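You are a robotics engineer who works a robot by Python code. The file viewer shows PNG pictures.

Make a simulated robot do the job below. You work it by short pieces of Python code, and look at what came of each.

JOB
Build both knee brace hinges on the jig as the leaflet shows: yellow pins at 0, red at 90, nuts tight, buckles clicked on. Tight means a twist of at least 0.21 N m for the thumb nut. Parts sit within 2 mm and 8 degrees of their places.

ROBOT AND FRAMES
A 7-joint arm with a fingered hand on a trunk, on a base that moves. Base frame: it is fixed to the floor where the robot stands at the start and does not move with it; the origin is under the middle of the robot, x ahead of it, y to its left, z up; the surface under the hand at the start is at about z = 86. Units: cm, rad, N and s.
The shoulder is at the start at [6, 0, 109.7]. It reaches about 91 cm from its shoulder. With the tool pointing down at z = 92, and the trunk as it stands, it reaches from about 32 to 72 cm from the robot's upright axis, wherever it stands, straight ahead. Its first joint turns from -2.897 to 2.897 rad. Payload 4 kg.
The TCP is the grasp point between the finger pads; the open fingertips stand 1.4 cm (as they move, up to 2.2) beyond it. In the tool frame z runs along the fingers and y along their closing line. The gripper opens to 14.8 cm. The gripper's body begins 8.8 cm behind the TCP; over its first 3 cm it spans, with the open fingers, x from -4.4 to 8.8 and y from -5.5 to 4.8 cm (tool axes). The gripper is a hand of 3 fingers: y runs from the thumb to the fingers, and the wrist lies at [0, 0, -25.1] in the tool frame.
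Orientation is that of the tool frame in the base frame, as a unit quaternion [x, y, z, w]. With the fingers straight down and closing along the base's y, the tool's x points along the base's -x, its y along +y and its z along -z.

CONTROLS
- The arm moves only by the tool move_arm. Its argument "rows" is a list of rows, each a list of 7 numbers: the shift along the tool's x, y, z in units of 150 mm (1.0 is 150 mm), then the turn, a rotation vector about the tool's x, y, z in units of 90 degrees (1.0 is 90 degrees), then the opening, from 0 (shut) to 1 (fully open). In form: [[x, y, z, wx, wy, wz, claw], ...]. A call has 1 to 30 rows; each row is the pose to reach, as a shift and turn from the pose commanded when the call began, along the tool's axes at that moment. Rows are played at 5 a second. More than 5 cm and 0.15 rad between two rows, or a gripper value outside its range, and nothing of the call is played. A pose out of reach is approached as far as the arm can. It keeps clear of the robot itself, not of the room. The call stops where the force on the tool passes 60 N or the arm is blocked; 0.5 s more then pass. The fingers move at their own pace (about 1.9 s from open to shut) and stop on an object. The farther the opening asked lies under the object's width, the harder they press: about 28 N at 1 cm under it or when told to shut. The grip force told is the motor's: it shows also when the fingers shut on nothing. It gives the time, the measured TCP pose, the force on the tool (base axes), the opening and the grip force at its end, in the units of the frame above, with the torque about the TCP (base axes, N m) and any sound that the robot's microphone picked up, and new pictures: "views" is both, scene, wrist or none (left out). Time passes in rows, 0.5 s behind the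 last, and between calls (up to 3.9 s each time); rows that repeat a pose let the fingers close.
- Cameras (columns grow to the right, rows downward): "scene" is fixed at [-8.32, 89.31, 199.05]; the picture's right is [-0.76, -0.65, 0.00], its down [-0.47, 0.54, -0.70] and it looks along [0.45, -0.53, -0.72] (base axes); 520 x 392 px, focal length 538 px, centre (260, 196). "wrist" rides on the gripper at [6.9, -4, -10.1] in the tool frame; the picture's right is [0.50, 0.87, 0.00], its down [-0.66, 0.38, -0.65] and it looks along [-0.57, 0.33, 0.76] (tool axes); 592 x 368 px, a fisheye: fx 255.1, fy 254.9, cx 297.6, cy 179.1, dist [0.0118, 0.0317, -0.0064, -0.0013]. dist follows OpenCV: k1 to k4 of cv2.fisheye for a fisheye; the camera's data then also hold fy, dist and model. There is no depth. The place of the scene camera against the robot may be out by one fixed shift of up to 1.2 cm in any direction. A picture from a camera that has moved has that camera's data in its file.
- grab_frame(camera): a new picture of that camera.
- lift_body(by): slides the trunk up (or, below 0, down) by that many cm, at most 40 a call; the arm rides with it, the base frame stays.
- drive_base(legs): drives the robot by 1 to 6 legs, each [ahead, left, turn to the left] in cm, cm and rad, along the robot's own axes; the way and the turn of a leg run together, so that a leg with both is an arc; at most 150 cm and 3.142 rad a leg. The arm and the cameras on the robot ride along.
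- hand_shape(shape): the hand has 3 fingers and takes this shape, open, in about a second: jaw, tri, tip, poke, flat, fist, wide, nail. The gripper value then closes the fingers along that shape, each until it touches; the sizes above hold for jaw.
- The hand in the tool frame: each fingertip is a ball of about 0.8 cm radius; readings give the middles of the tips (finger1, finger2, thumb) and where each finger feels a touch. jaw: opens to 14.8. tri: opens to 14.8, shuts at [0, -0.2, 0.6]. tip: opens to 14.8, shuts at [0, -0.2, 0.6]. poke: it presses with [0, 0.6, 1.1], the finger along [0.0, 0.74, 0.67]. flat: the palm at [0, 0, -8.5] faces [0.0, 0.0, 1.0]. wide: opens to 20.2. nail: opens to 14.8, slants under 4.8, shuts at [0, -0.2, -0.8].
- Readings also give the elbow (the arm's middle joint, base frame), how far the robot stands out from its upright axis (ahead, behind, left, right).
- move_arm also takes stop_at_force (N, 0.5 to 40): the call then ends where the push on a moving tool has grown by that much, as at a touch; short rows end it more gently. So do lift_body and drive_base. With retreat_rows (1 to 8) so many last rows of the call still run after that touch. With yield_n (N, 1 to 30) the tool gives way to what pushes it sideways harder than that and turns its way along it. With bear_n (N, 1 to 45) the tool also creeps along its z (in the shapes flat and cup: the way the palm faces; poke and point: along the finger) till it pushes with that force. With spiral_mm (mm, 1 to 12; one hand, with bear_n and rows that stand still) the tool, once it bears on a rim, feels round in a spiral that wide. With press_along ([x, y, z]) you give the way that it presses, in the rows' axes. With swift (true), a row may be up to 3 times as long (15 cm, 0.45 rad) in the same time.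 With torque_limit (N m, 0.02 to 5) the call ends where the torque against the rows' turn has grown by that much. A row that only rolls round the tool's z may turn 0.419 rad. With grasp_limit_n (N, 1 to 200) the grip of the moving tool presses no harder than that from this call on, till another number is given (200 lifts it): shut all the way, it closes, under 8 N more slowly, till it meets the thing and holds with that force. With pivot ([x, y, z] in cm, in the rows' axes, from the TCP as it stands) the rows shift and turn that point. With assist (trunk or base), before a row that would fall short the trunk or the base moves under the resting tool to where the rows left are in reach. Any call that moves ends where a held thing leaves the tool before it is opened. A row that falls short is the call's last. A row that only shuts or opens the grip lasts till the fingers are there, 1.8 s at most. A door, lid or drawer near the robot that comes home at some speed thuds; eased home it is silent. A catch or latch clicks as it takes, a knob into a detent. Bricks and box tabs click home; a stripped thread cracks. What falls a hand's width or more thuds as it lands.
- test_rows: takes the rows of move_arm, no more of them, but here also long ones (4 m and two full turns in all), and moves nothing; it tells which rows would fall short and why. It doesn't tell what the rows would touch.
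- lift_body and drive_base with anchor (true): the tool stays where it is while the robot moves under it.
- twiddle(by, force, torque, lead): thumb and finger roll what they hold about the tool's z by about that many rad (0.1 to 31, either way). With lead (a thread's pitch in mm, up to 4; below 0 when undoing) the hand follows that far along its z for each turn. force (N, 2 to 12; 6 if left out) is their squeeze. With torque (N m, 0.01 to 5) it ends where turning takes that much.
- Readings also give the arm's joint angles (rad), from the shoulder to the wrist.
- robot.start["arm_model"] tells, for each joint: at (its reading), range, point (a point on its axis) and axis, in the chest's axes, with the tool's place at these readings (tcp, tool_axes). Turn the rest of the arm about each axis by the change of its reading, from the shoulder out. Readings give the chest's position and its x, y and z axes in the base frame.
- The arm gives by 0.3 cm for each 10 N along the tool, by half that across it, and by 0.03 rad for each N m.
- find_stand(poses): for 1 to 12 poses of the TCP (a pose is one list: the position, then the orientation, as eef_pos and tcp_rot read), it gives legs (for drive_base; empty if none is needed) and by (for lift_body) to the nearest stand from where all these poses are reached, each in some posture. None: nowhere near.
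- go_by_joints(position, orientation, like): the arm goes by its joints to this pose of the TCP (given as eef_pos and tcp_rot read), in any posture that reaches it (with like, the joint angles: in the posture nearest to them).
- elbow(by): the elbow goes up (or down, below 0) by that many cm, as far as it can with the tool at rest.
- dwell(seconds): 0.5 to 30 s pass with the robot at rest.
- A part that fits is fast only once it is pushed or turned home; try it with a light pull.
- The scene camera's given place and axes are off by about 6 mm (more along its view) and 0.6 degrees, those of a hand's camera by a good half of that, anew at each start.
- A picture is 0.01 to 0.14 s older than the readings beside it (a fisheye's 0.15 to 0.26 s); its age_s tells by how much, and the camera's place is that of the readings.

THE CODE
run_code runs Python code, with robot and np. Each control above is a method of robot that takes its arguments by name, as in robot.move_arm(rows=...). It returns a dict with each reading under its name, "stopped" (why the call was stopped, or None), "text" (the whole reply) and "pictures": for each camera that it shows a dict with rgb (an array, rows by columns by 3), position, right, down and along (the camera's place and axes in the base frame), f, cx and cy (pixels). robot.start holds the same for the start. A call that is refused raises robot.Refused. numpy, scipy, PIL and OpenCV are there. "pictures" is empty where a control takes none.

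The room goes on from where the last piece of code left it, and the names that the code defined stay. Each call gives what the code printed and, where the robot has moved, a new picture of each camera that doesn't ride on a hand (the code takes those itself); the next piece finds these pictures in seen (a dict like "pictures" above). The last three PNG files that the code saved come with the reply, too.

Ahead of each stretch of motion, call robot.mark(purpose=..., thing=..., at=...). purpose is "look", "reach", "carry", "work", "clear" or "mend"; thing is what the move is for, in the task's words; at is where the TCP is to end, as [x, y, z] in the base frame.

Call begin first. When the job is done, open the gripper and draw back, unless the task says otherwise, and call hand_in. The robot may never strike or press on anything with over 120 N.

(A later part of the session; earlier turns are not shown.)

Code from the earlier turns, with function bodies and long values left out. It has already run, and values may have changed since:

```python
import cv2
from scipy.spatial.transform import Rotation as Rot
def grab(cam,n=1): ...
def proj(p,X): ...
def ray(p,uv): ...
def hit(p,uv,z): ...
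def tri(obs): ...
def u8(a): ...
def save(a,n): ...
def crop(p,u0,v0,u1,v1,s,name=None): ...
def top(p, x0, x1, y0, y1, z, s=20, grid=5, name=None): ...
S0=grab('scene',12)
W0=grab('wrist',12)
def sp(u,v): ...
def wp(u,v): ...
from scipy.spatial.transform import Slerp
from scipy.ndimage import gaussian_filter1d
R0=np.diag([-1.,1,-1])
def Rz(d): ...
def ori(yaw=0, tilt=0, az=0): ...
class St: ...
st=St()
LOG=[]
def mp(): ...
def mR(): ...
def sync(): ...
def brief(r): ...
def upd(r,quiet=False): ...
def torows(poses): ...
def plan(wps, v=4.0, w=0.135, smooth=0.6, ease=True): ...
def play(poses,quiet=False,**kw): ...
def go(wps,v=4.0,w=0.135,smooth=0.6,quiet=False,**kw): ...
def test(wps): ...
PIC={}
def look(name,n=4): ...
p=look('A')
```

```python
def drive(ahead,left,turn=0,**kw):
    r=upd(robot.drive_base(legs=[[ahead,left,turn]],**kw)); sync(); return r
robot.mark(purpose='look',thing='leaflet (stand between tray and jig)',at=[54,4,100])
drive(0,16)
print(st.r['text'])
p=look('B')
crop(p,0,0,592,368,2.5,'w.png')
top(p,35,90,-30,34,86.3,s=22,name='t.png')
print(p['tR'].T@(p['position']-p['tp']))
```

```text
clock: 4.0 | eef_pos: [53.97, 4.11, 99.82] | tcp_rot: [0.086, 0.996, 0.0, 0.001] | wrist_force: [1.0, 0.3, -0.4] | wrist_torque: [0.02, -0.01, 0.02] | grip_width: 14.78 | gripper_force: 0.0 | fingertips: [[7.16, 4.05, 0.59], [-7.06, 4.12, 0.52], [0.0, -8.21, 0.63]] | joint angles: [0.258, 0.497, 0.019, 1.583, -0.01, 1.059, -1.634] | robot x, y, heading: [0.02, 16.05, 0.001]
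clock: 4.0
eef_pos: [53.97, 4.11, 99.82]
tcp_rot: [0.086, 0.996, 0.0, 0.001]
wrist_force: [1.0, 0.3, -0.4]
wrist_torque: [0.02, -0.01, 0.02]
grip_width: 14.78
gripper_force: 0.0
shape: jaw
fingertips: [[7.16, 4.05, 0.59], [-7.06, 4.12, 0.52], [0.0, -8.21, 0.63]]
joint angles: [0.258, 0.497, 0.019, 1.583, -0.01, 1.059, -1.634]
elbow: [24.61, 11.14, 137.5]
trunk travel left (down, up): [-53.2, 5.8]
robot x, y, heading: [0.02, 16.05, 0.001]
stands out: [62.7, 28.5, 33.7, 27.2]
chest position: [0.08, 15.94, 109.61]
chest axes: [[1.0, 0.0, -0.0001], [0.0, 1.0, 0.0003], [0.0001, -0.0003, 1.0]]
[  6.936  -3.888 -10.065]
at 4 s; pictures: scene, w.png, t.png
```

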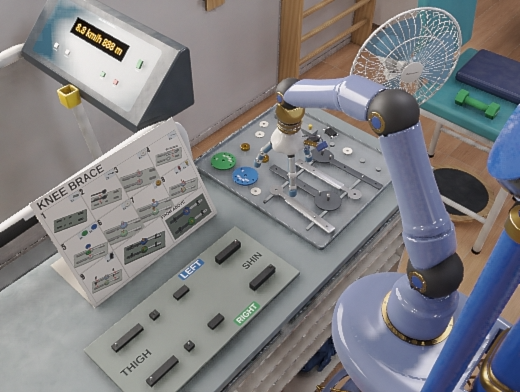

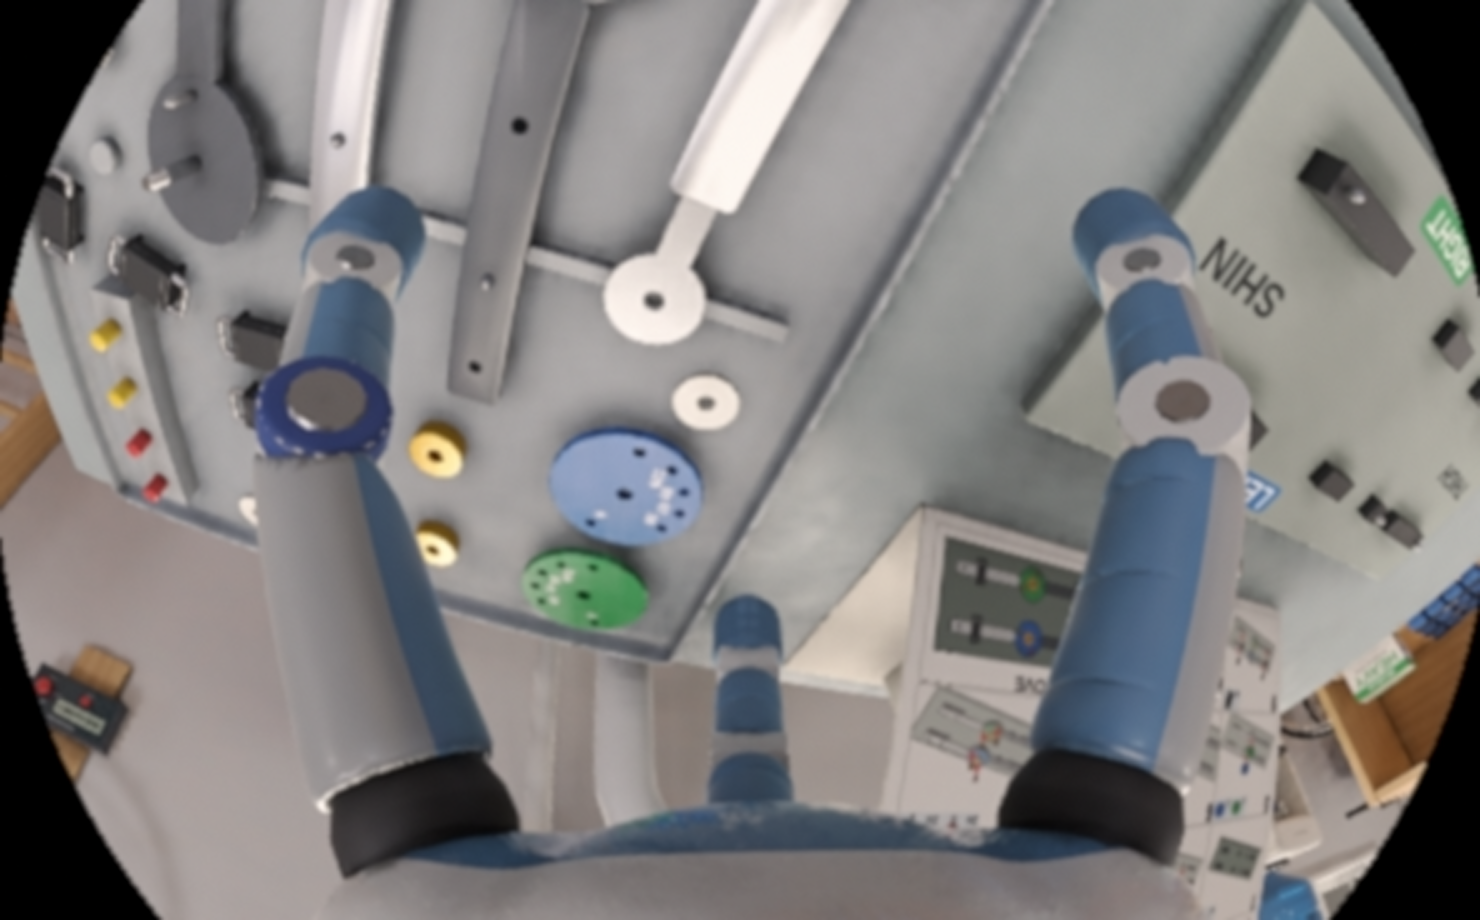

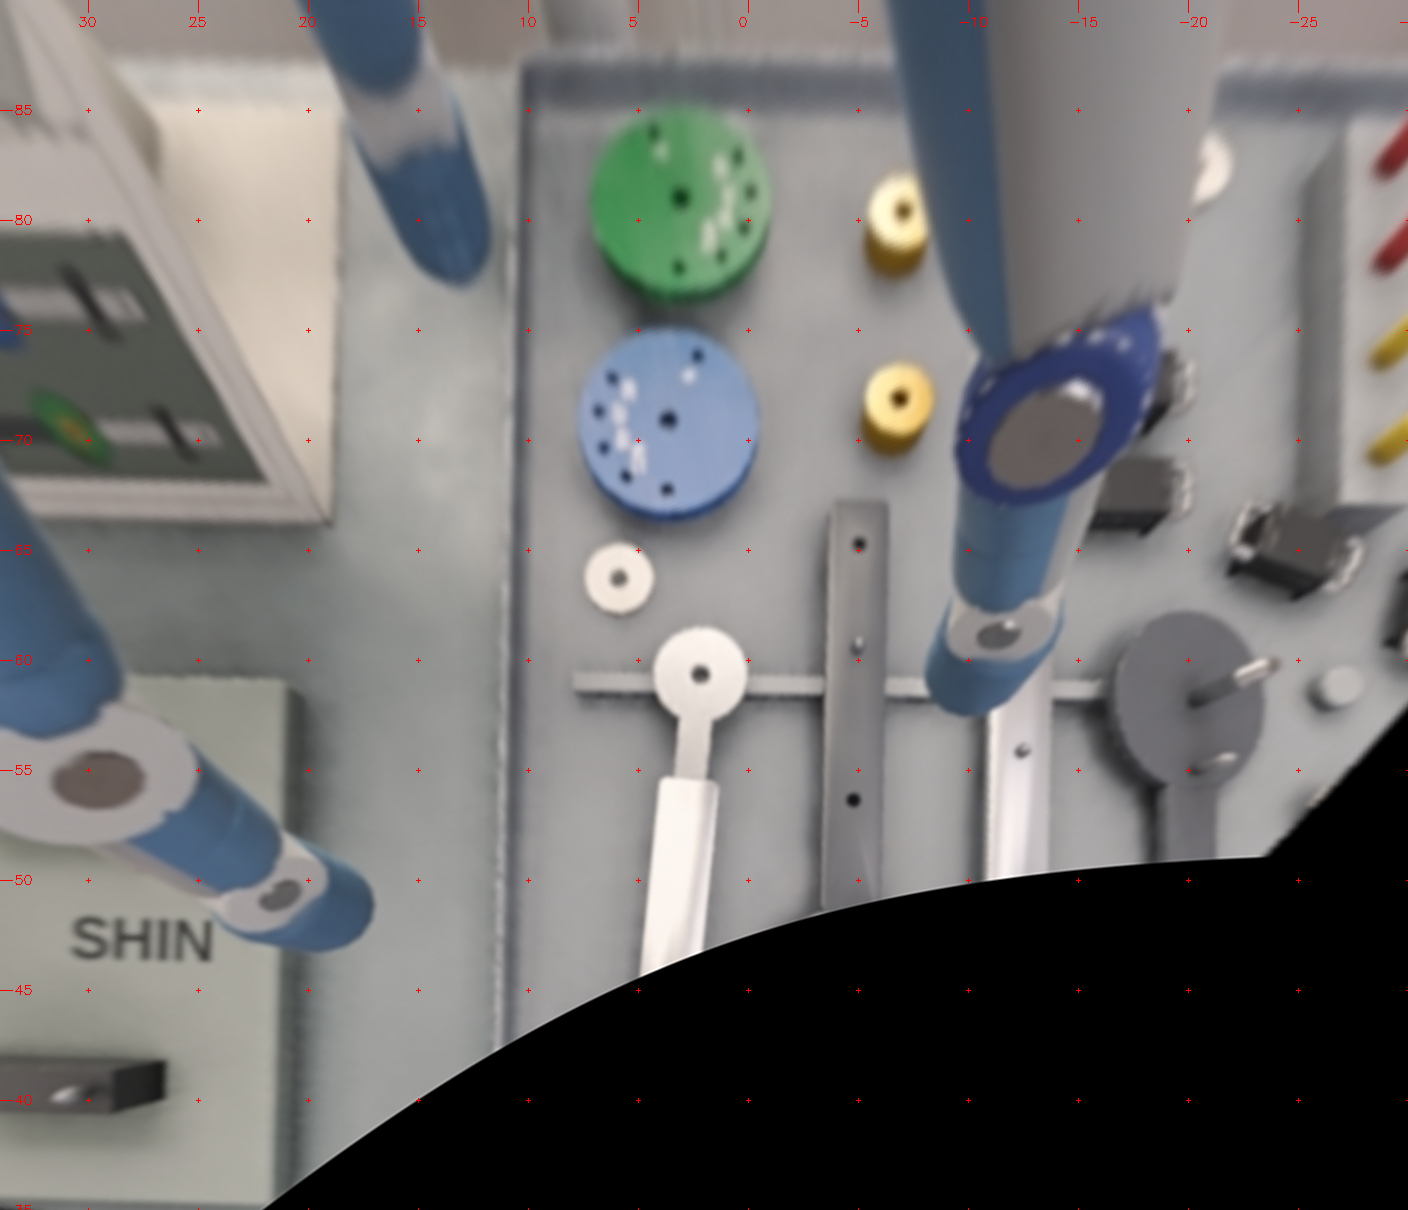

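```python
robot.mark(purpose='look',thing='jig, on the way to the leaflet',at=[47,32,99])
go([((47,32,99),ori(-30),1)])
p=look('C')
top(p,33,64,16,72,88.5,s=26,name='t.png')
robot.mark(purpose='look',thing='leaflet',at=[65.5,39.5,105.3])
go([((65.5,39.5,105.3),ori(-30,33),1)])
p=look('L',16)
save(cv2.resize(p['rgb'][::-1,::-1],None,fx=2.5,fy=2.5,interpolation=cv2.INTER_CUBIC),'w.png')
def plane(p,o,a,b,W,H,s,name=None):
    U,V=np.meshgrid(np.arange(int(W*s))/s,np.arange(int(H*s))/s)
    uv=proj(p,np.array(o)+U[...,None]*np.array(a)+V[...,None]*np.array(b)).astype(np.float32)
    a=cv2.remap(p['rgb'].astype(np.float32),uv[...,0],uv[...,1],cv2.INTER_CUBIC)
    if name: save(a,name)
    return a
_=plane(p,(80.5,62,114),(0,-1,0),(-0.445,0,-0.895),45,33,36,'l.png')
```

```text
clock: 6.3 | eef_pos: [46.94, 32.13, 98.96] | tcp_rot: [0.258, 0.966, 0.0, 0.003] | wrist_force: [-0.3, -0.2, 0.7] | wrist_torque: [-0.04, 0.03, 0.01] | grip_width: 14.78 | gripper_force: 0.1 | fingertips: [[7.16, 4.05, 0.59], [-7.06, 4.12, 0.52], [0.0, -8.21, 0.63]] | joint angles: [-0.293, 0.365, 0.099, 1.824, -0.047, 0.951, -0.634] | joints allow a turn about the tool's z of: [4.538, -3.142] | robot x, y, heading: [0.02, 16.03, 0.001]
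clock: 8.1 | eef_pos: [65.43, 39.43, 105.5] | tcp_rot: [0.249, 0.926, 0.071, 0.273] | wrist_force: [0.5, 0.8, 0.7] | wrist_torque: [0.02, -0.01, 0.03] | grip_width: 14.78 | gripper_force: 0.1 | fingertips: [[7.16, 4.05, 0.59], [-7.06, 4.12, 0.52], [0.0, -8.21, 0.63]] | joint angles: [-0.503, 0.543, -0.042, 1.452, -0.377, 0.665, -0.332] | joints allow a turn about the tool's z of: [4.189, -2.967] | robot x, y, heading: [0.02, 16.03, 0.001]
at 8 s; pictures: scene, t.png, w.png, l.png
```

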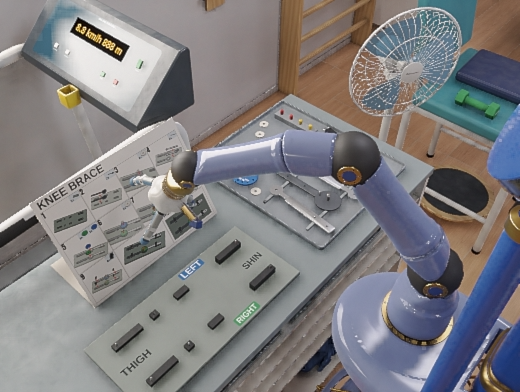

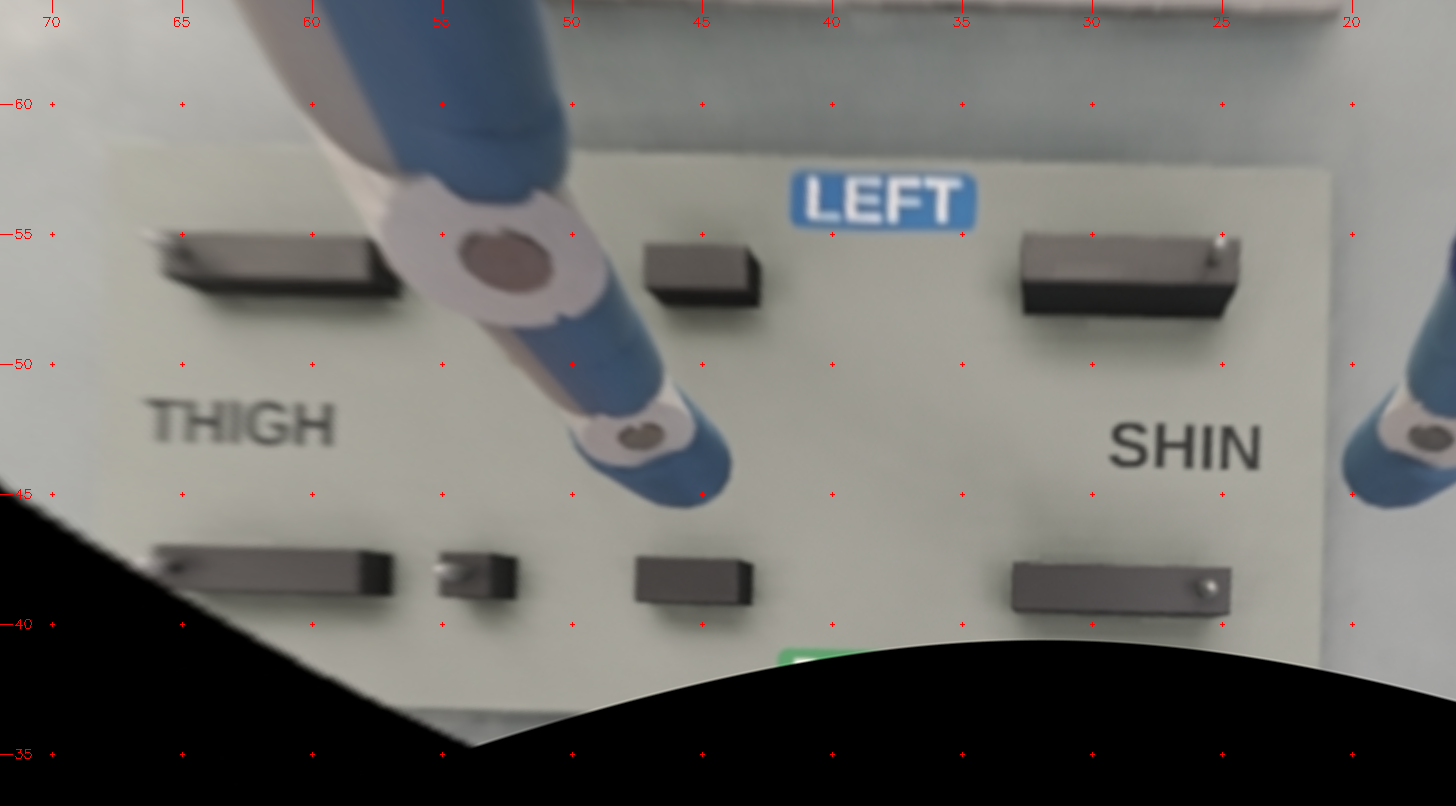

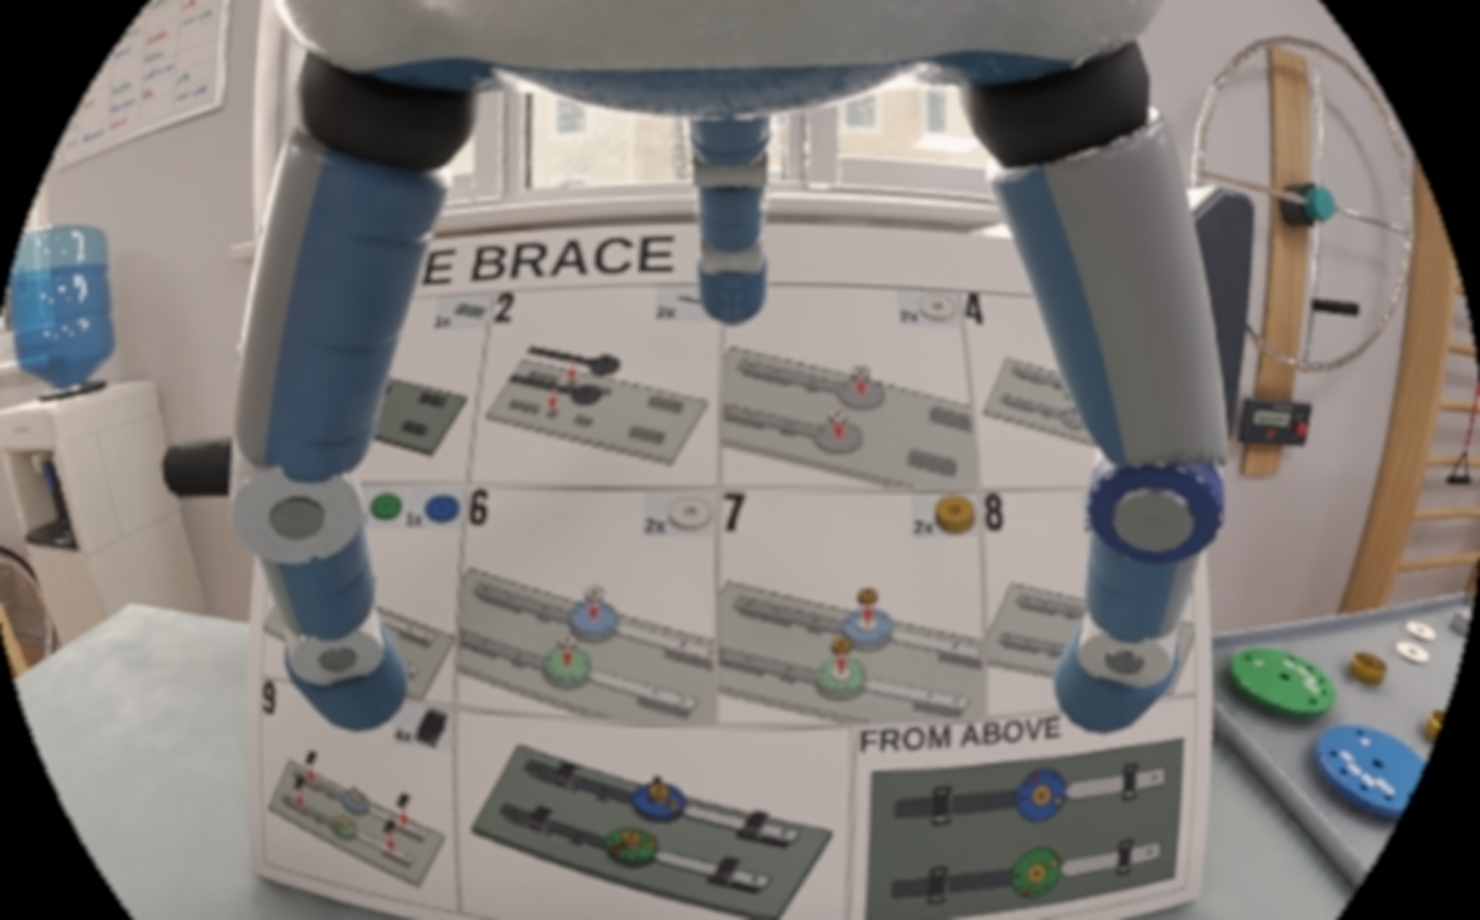

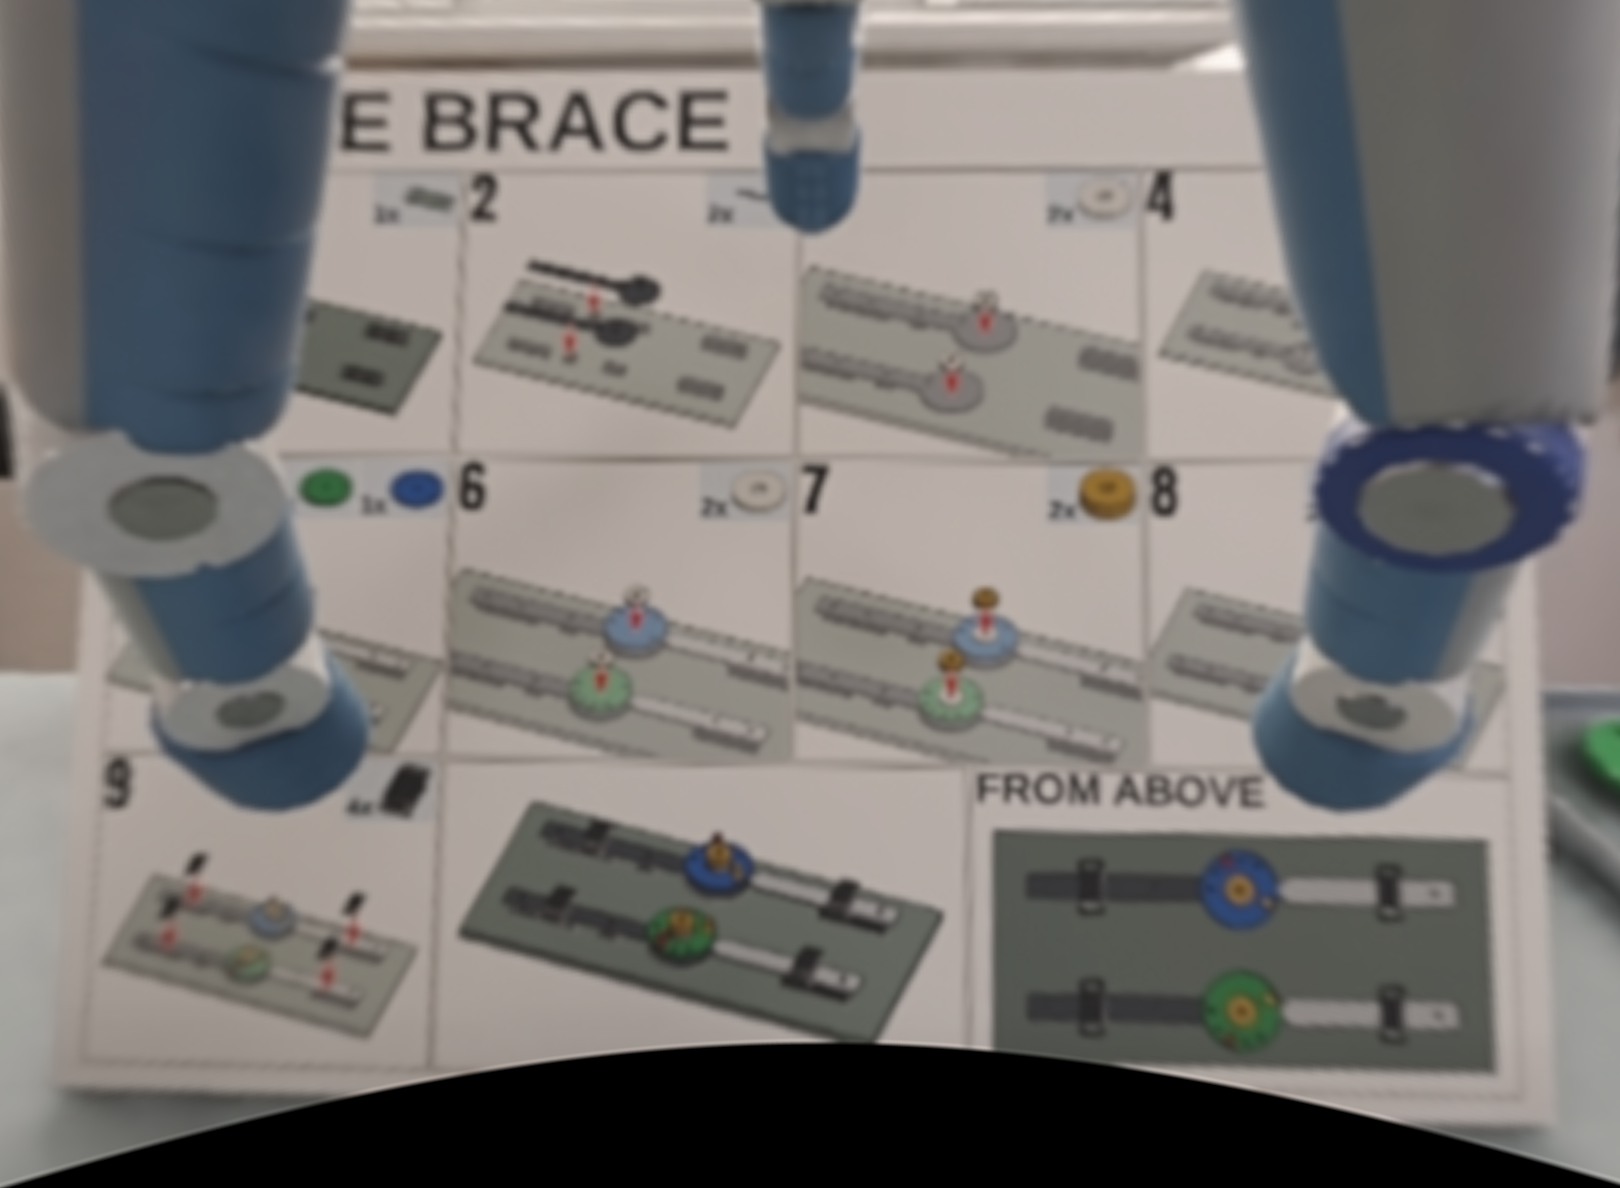

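```python
p=PIC['L']
def sharp(a,s,k=1.0): return a+k*(a-cv2.GaussianBlur(a,(0,0),s))
a=plane(p,np.array((80.5,62-26.5,114))+21*np.array((-0.445,0,-0.895)),(0,-1,0),(-0.445,0,-0.895),16,9.5,95)
save(sharp(a,14,1.2)*1.4,'l.png')
a=plane(p,np.array((80.5,62-2,114))+20.5*np.array((-0.445,0,-0.895)),(0,-1,0),(-0.445,0,-0.895),25,9.5,62)
save(sharp(a,9,1.2)*1.3,'l2.png')
a=top(PIC['B'],65,87,-2,10,87.3,s=55,grid=0); save(sharp(a.astype(np.float32),8,1.0),'t.png')
```

```text
at 8 s; pictures: l.png, l2.png, t.png
```

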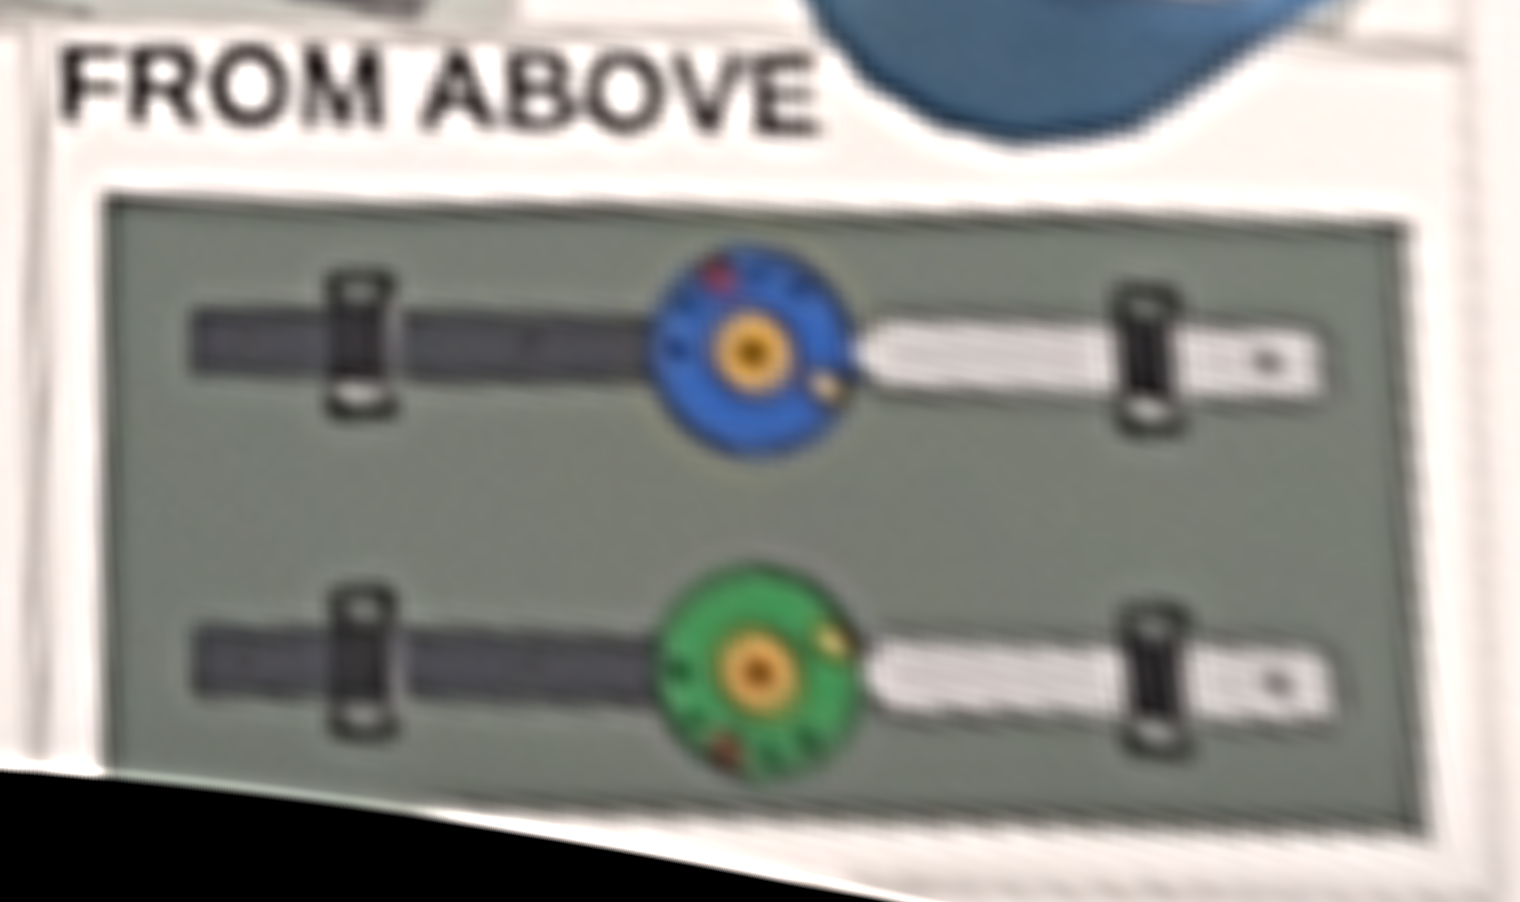

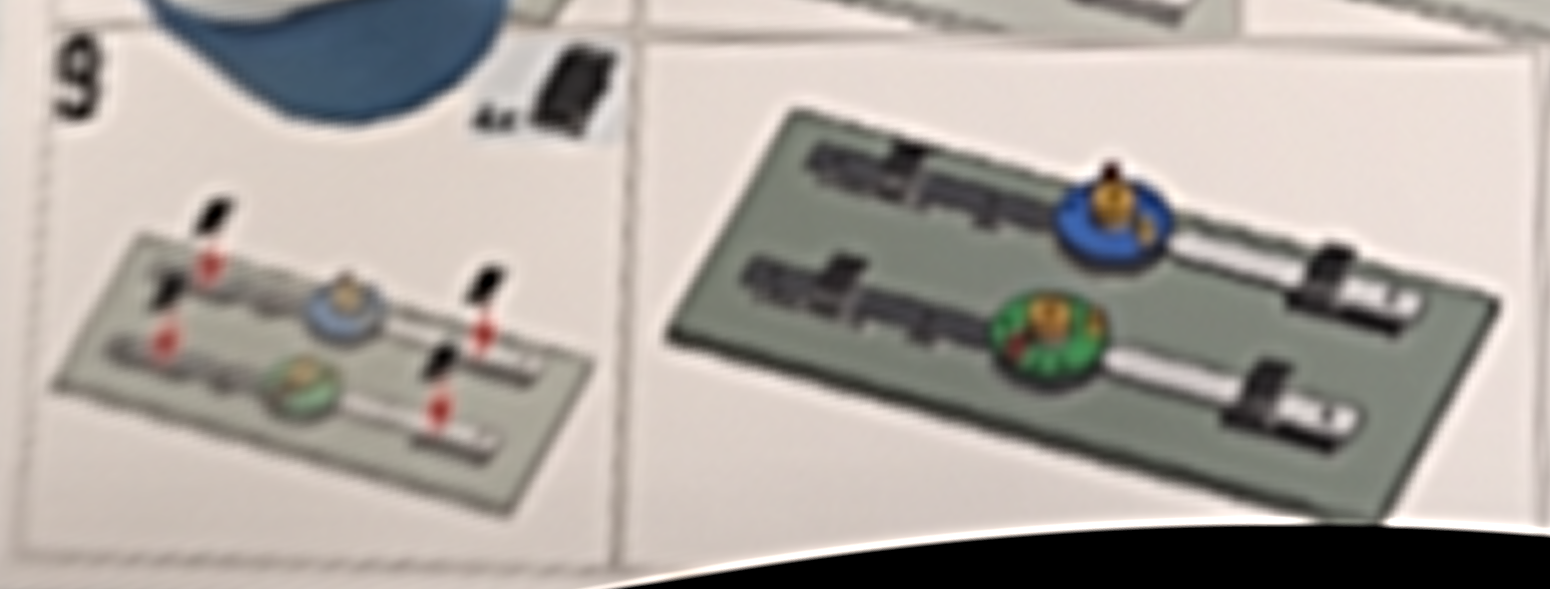

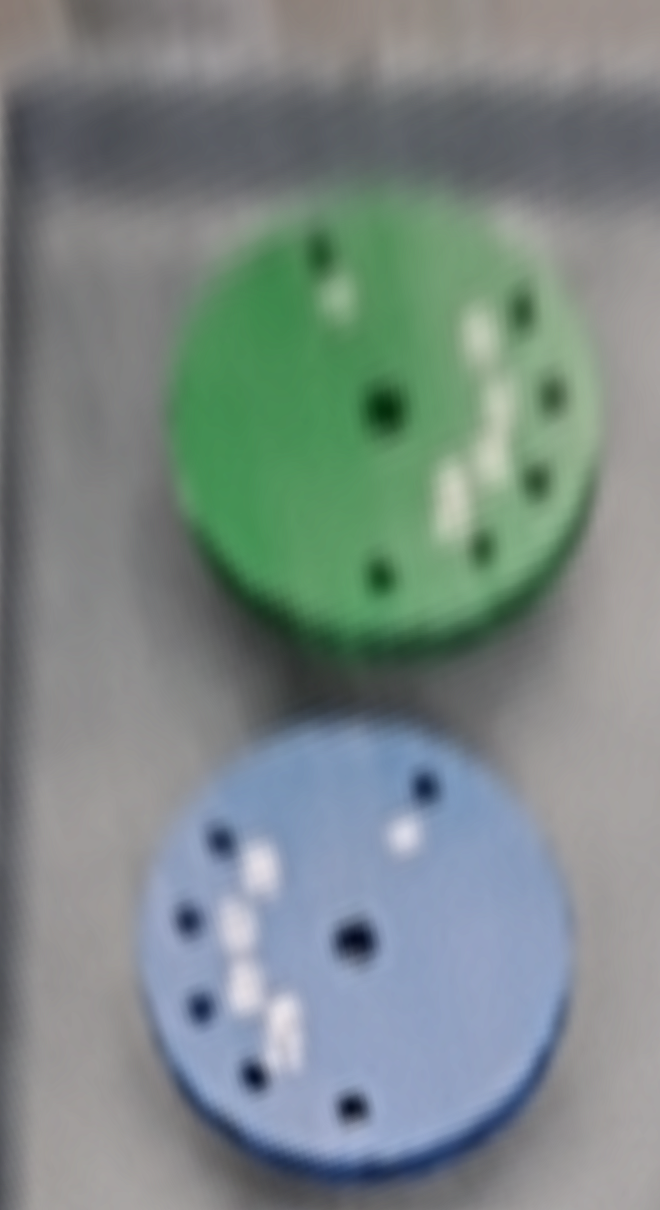

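```python
AM=robot.start['arm_model']
def fk(q):
    R=np.eye(3);t=np.zeros(3)
    for i in range(7):
        a=np.array(AM['axis'][i]);a=a/np.linalg.norm(a);c=np.array(AM['point'][i])
        Ri=Rot.from_rotvec(a*(q[i]-AM['at'][i])).as_matrix()
        t=t+R@(c-Ri@c);R=R@Ri
    return R@np.array(AM['tcp'])+t,R@np.array(AM['tool_axes']).T
def camR(p): return np.stack([p['right'],p['down'],p['along']],1)
for r,n in zip([robot.start]+LOG,['W0','A','B','C','L']):
    p=PIC[n]; P,R=fk(r['joint angles']); Rc=np.array(r['chest axes']).T
    P=Rc@P+np.array(r['chest position']); R=Rc@R
    print(n,'eef',r['eef_pos'],'fk',P,'cmd',p['cp'],'chest',r['chest position'],'cam-tcp',p['position']-p['tR']@np.array([6.9,-4,-10.1]))
    print('   rot',Rot.from_matrix(p['tR'].T@camR(p)).as_rotvec(),Rot.from_matrix(R.T@camR(p)).as_rotvec(),Rot.from_matrix(p['cR'].T@camR(p)).as_rotvec())
for i in range(3):
    r=robot.grab_frame(camera='wrist'); print(r['text'], r['taken'], r['pictures']['wrist']['position'])
print(PIC['L']['position'])
```

```text
W0 eef [27.25, -20.66, 110.75] fk [ 27.236 -20.753 110.776] cmd [ 27.25 -20.66 110.75] chest [0.01, -0.01, 109.67] cam-tcp [ 27.338 -20.664 110.69 ]
   rot [-0.646 -0.371  0.999] [-0.646 -0.372  1.001] [-0.646 -0.371  0.999]
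A eef [53.91, -11.84, 99.88] fk [ 53.916 -11.813  99.85 ] cmd [ 54. -12. 100.] chest [0.01, -0.01, 109.67] cam-tcp [ 53.964 -11.822  99.64 ]
   rot [-0.649 -0.373  1.001] [-0.647 -0.373  1.001] [-0.65  -0.372  0.999]
B eef [53.97, 4.11, 99.82] fk [53.952  4.027 99.819] cmd [53.97  4.11 99.82] chest [0.08, 15.94, 109.61] cam-tcp [53.954  4.226 99.784]
   rot [-0.648 -0.372  1.002] [-0.648 -0.372  1.001] [-0.648 -0.372  1.002]
C eef [46.94, 32.13, 98.96] fk [47.033 31.964 98.981] cmd [47. 32. 99.] chest [0.08, 15.97, 109.61] cam-tcp [46.984 32.001 99.046]
   rot [-0.645 -0.372  1.002] [-0.646 -0.372  1.   ] [-0.649 -0.375  1.   ]
L eef [65.43, 39.43, 105.5] fk [ 65.421  39.401 105.486] cmd [ 65.5  39.5 105.3] chest [0.07, 15.95, 109.61] cam-tcp [ 65.454  39.385 105.487]
   rot [-0.643 -0.37   1.001] [-0.644 -0.373  1.   ] [-0.637 -0.372  1.001]
taken  [ 53.28  39.42 109.66]
taken  [ 53.28  39.42 109.66]
taken  [ 53.28  39.42 109.66]
[ 53.28  39.42 109.66]
at 8 s; pictures: none, as the robot has not moved
```

```python
from scipy.optimize import least_squares
from scipy.ndimage import map_coordinates
Cn=np.array([6.9,-4,-10.1])
RM=Rot.from_matrix([PIC[n]['tR'].T@camR(PIC[n]) for n in PIC]).mean().as_matrix()
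print(RM)
def fuse(p,r):
    # best tool pose from the three noisy sources
    P,R=fk(r['joint angles']); Rc=np.array(r['chest axes']).T
    P=Rc@P+np.array(r['chest position']); R=Rc@R
    Rr=Rot.from_matrix([R,Rot.from_quat(r['tcp_rot']).as_matrix(),camR(p)@RM.T]).mean().as_matrix()
    p['P0']=(P+np.array(r['eef_pos'])+p['position']-Rr@Cn)/3; p['R0']=Rr
MOUNT=np.zeros(6)
def setcam(p,d=np.zeros(6),m=None):
    m=MOUNT if m is None else m
    P=p['P0']+d[:3]; R=Rot.from_rotvec(d[3:]).as_matrix()@p['R0']
    p['P']=P;p['R']=R
    p['position']=P+R@(Cn+m[:3]); C=R@Rot.from_rotvec(m[3:]).as_matrix()@RM
    p['right'],p['down'],p['along']=C[:,0],C[:,1],C[:,2]
for r,n in zip([robot.start]+LOG,['W0','A','B','C','L']): fuse(PIC[n],r); setcam(PIC[n])
def look(name,n=4):
    p=grab('wrist',n); fuse(p,st.r); setcam(p); p['cp']=st.p.copy(); p['cR']=st.R.copy(); p['tips']=np.array(st.r['fingertips']); PIC[name]=p; return p
def gray(p):
    if 'g' not in p: p['g']=p['rgb'].mean(2).astype(np.float64)
    return p['g']
def samp(p,X,img=None):
    uv=proj(p,X); return map_coordinates(gray(p) if img is None else img,[uv[...,1],uv[...,0]],order=3,mode='nearest')
def blob(p,X,r=0.3,search=0.6,sign=-1):
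    # dark (or bright) spot in a level plane; returns pixel and contrast
    X=np.array(X,float); s=0.03; n=int((search+2.5*r)/s); g=np.arange(-n,n+1)*s
    A,B=np.meshgrid(g,g,indexing='ij'); I=sign*samp(p,X+np.stack([A,B,0*A],-1))
    D=cv2.GaussianBlur(I,(0,0),0.6*r/s)-cv2.GaussianBlur(I,(0,0),1.2*r/s)
    D2=np.where(np.hypot(A,B)<=search,D,-1e9); i,j=np.unravel_index(D2.argmax(),D.shape)
    di=0.5*(D[i-1,j]-D[i+1,j])/(D[i-1,j]-2*D[i,j]+D[i+1,j]); dj=0.5*(D[i,j-1]-D[i,j+1])/(D[i,j-1]-2*D[i,j]+D[i,j+1])
    Y=X+np.array([g[i]+np.clip(di,-1,1)*s,g[j]+np.clip(dj,-1,1)*s,0]); return proj(p,Y),D[i,j]
PT={'tA2':(64.6,-4.4,87.2),'tA1':(53.4,-4.2,87.2),'tB1':(49.3,-19.4,87.2),'tB2':(38.2,-19.5,87.2),'sA0':(58.9,2.4,87.2),'sA2':(39.3,4.3,87.2),'sB2':(60,-11.5,87.2),'sB0':(40.6,-11.2,87.2),
'w1':(53,-26.6,86.6),'w2':(63.7,5.9,86.2),'w3':(80,-15,86.2),'w4':(82.6,-20.2,86.2),'n1':(71,-6,87.2),'n2':(79.2,-6.1,87.2),
'b0':(70,3.9,87.3),'bk':(66.9,3.9,87.3),'by':(72.8,2.6,87.3),'g0':(79.6,3.4,87.3),'gk':(76.6,3.4,87.3)}
VIS={'W0':'tA2 tA1 tB1 tB2 sA0 sA2 sB2 sB0 w1 w2 n1','A':'tA2 tA1 tB1 sA0 sA2 sB2 w1 w2 w3 w4 n1 n2 b0 bk by g0 gk','B':'tA2 tA1 sA0 w2 n1 n2 b0 bk by g0 gk','L':'g0 b0 gk by n2 w3'}
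OBS=[]
ims=[]
for n,l in VIS.items():
    p=PIC[n]; im=u8(crop(p,0,0,592,368,2.5)).copy()
    for k in l.split():
        uv,c=blob(p,PT[k],0.3,0.8); OBS.append((n,k,uv)); q=tuple(((uv+.5)*2.5-.5).round().astype(int).tolist())
        cv2.circle(im,q,9,(255,0,0),1); cv2.putText(im,k,(q[0]+10,q[1]),0,0.45,(255,0,0),1)
    ims.append(im)
save(ims[0],'a.png');save(np.vstack([ims[1][:700],ims[2][:700]]),'b.png');save(ims[3],'c.png')
```

```text
[[ 0.5   -0.655 -0.566]
 [ 0.866  0.377  0.328]
 [-0.001 -0.654  0.756]]
at 8 s; pictures: a.png, b.png, c.png
```

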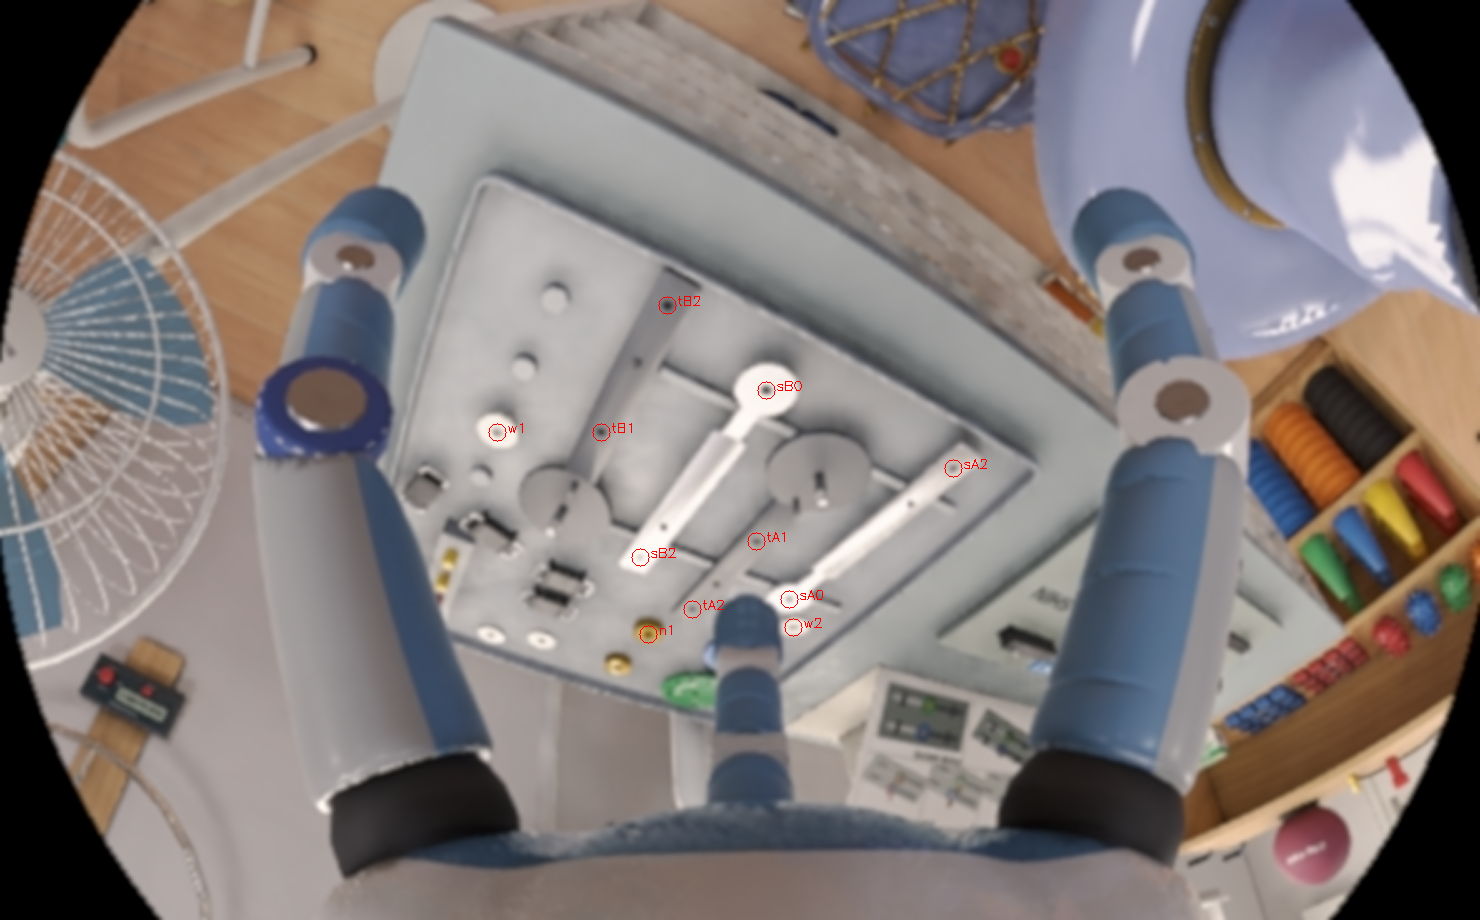

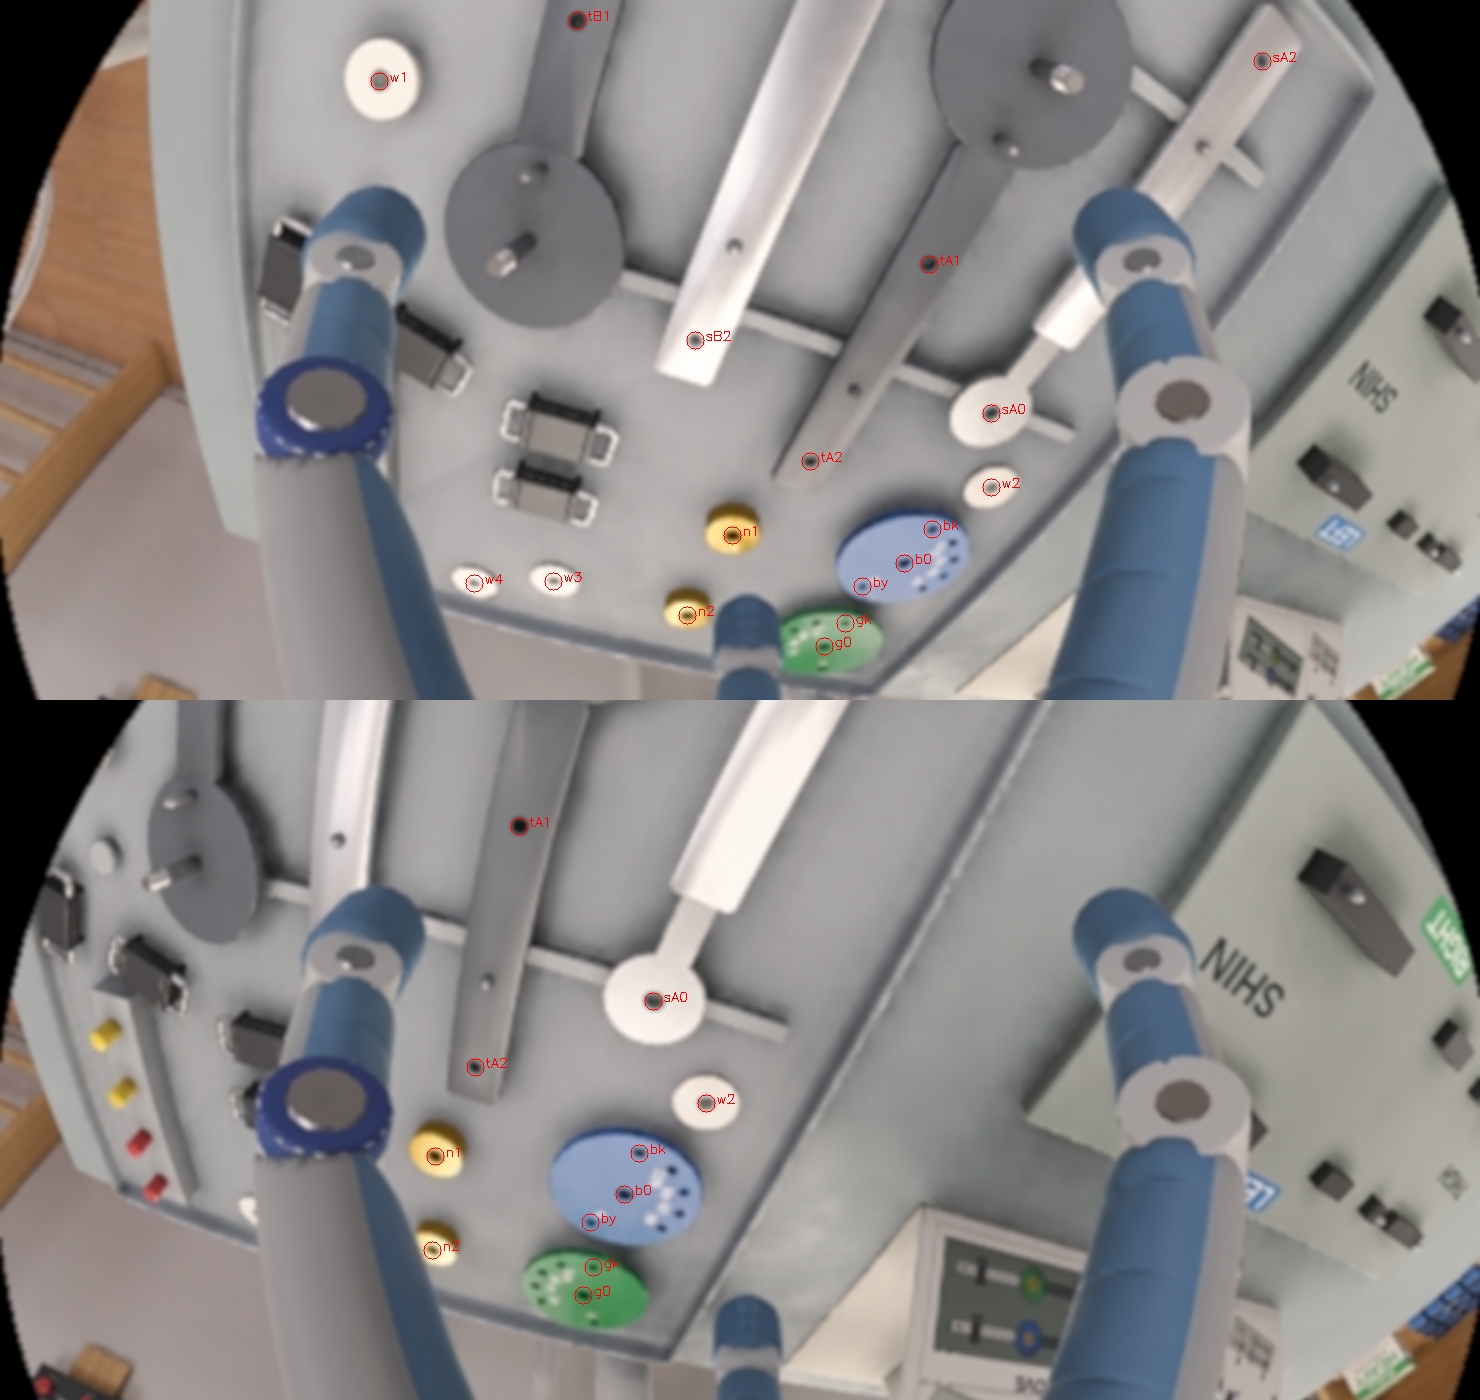

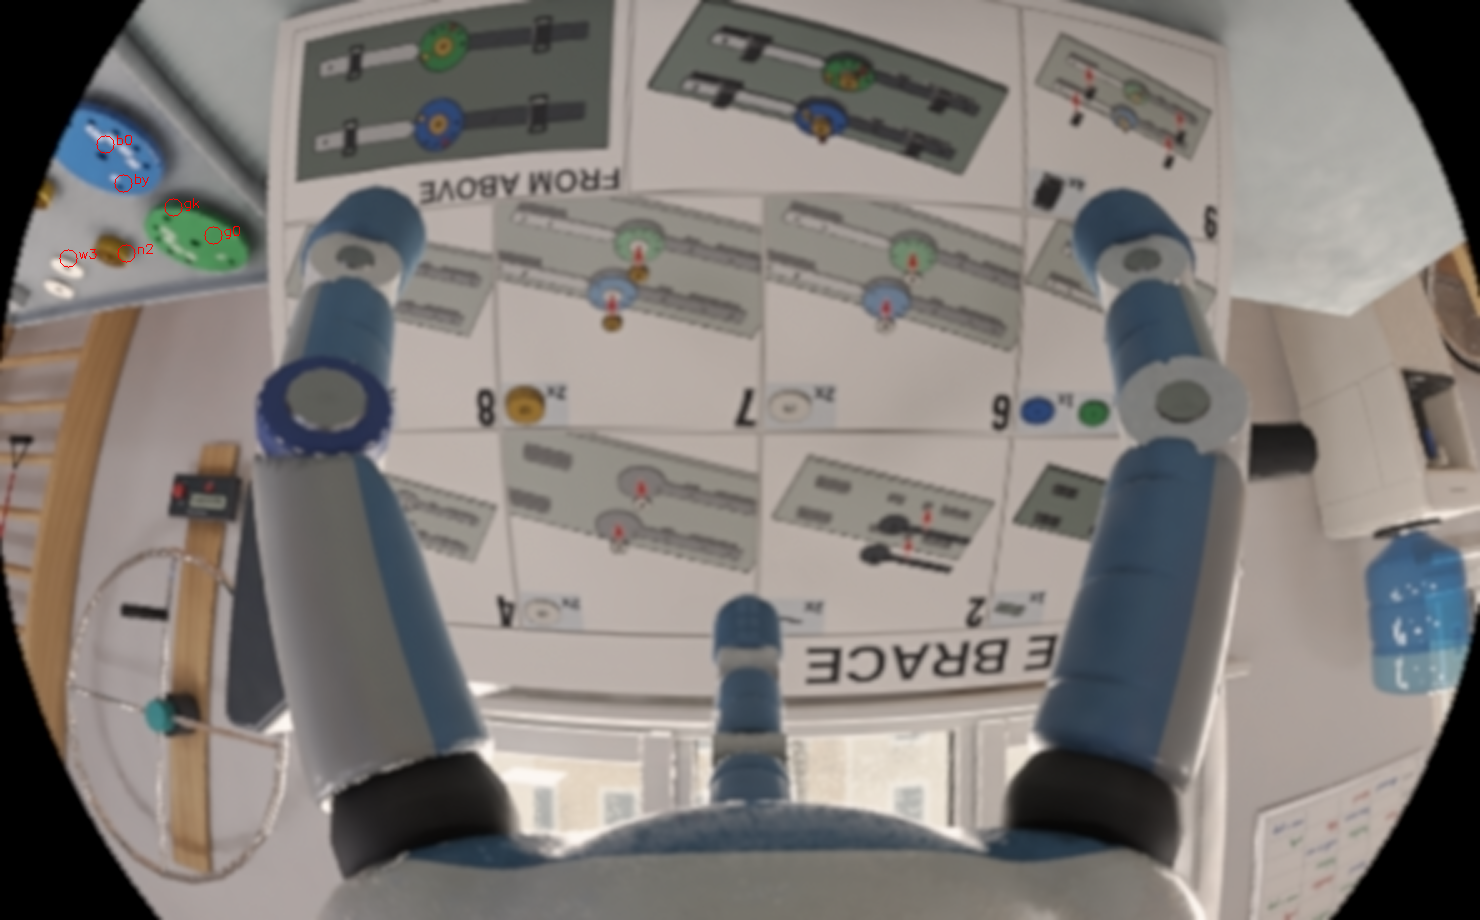

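```python
r=robot.grab_frame(camera='wrist'); q=r['pictures']['wrist']
print({a:b for a,b in q.items() if a!='rgb'})
p2=grab('wrist',8)
a=PIC['L']['rgb'].mean(2).astype(np.float32);b=p2['rgb'].mean(2).astype(np.float32)
print(cv2.phaseCorrelate(a[10:230,170:430].astype(np.float64),b[10:230,170:430].astype(np.float64)), np.abs(a-b).mean())
g=[robot.grab_frame(camera='wrist')['pictures']['wrist']['rgb'].astype(float) for i in range(2)]
print(np.abs(g[0]-g[1]).mean())
im=u8(crop(p2,0,30,120,130,10)).copy()
for k in ['g0','b0','gk','by','n2','w3','w4']:
    uv=proj(PIC['L'],PT[k]); cv2.circle(im,tuple(((uv-[0,30]+.5)*10-.5).round().astype(int).tolist()),5,(255,0,0),1)
save(im,'c.png')
```

```text
{'position': array([ 53.28,  39.42, 109.66]), 'right': array([ 0.002,  1.   , -0.003]), 'down': array([0.285, 0.002, 0.959]), 'along': array([ 0.959, -0.003, -0.285]), 'f': 255.1, 'cx': 297.6, 'cy': 179.1, 'fy': 254.9, 'dist': array([ 0.012,  0.032, -0.006, -0.001]), 'model': 'fisheye', 'age_s': 0.189}
((0.002668706960463396, 0.4994030544550867), 0.9970385323258767) 2.235797
6.407743341167254
at 8 s; pictures: c.png
```

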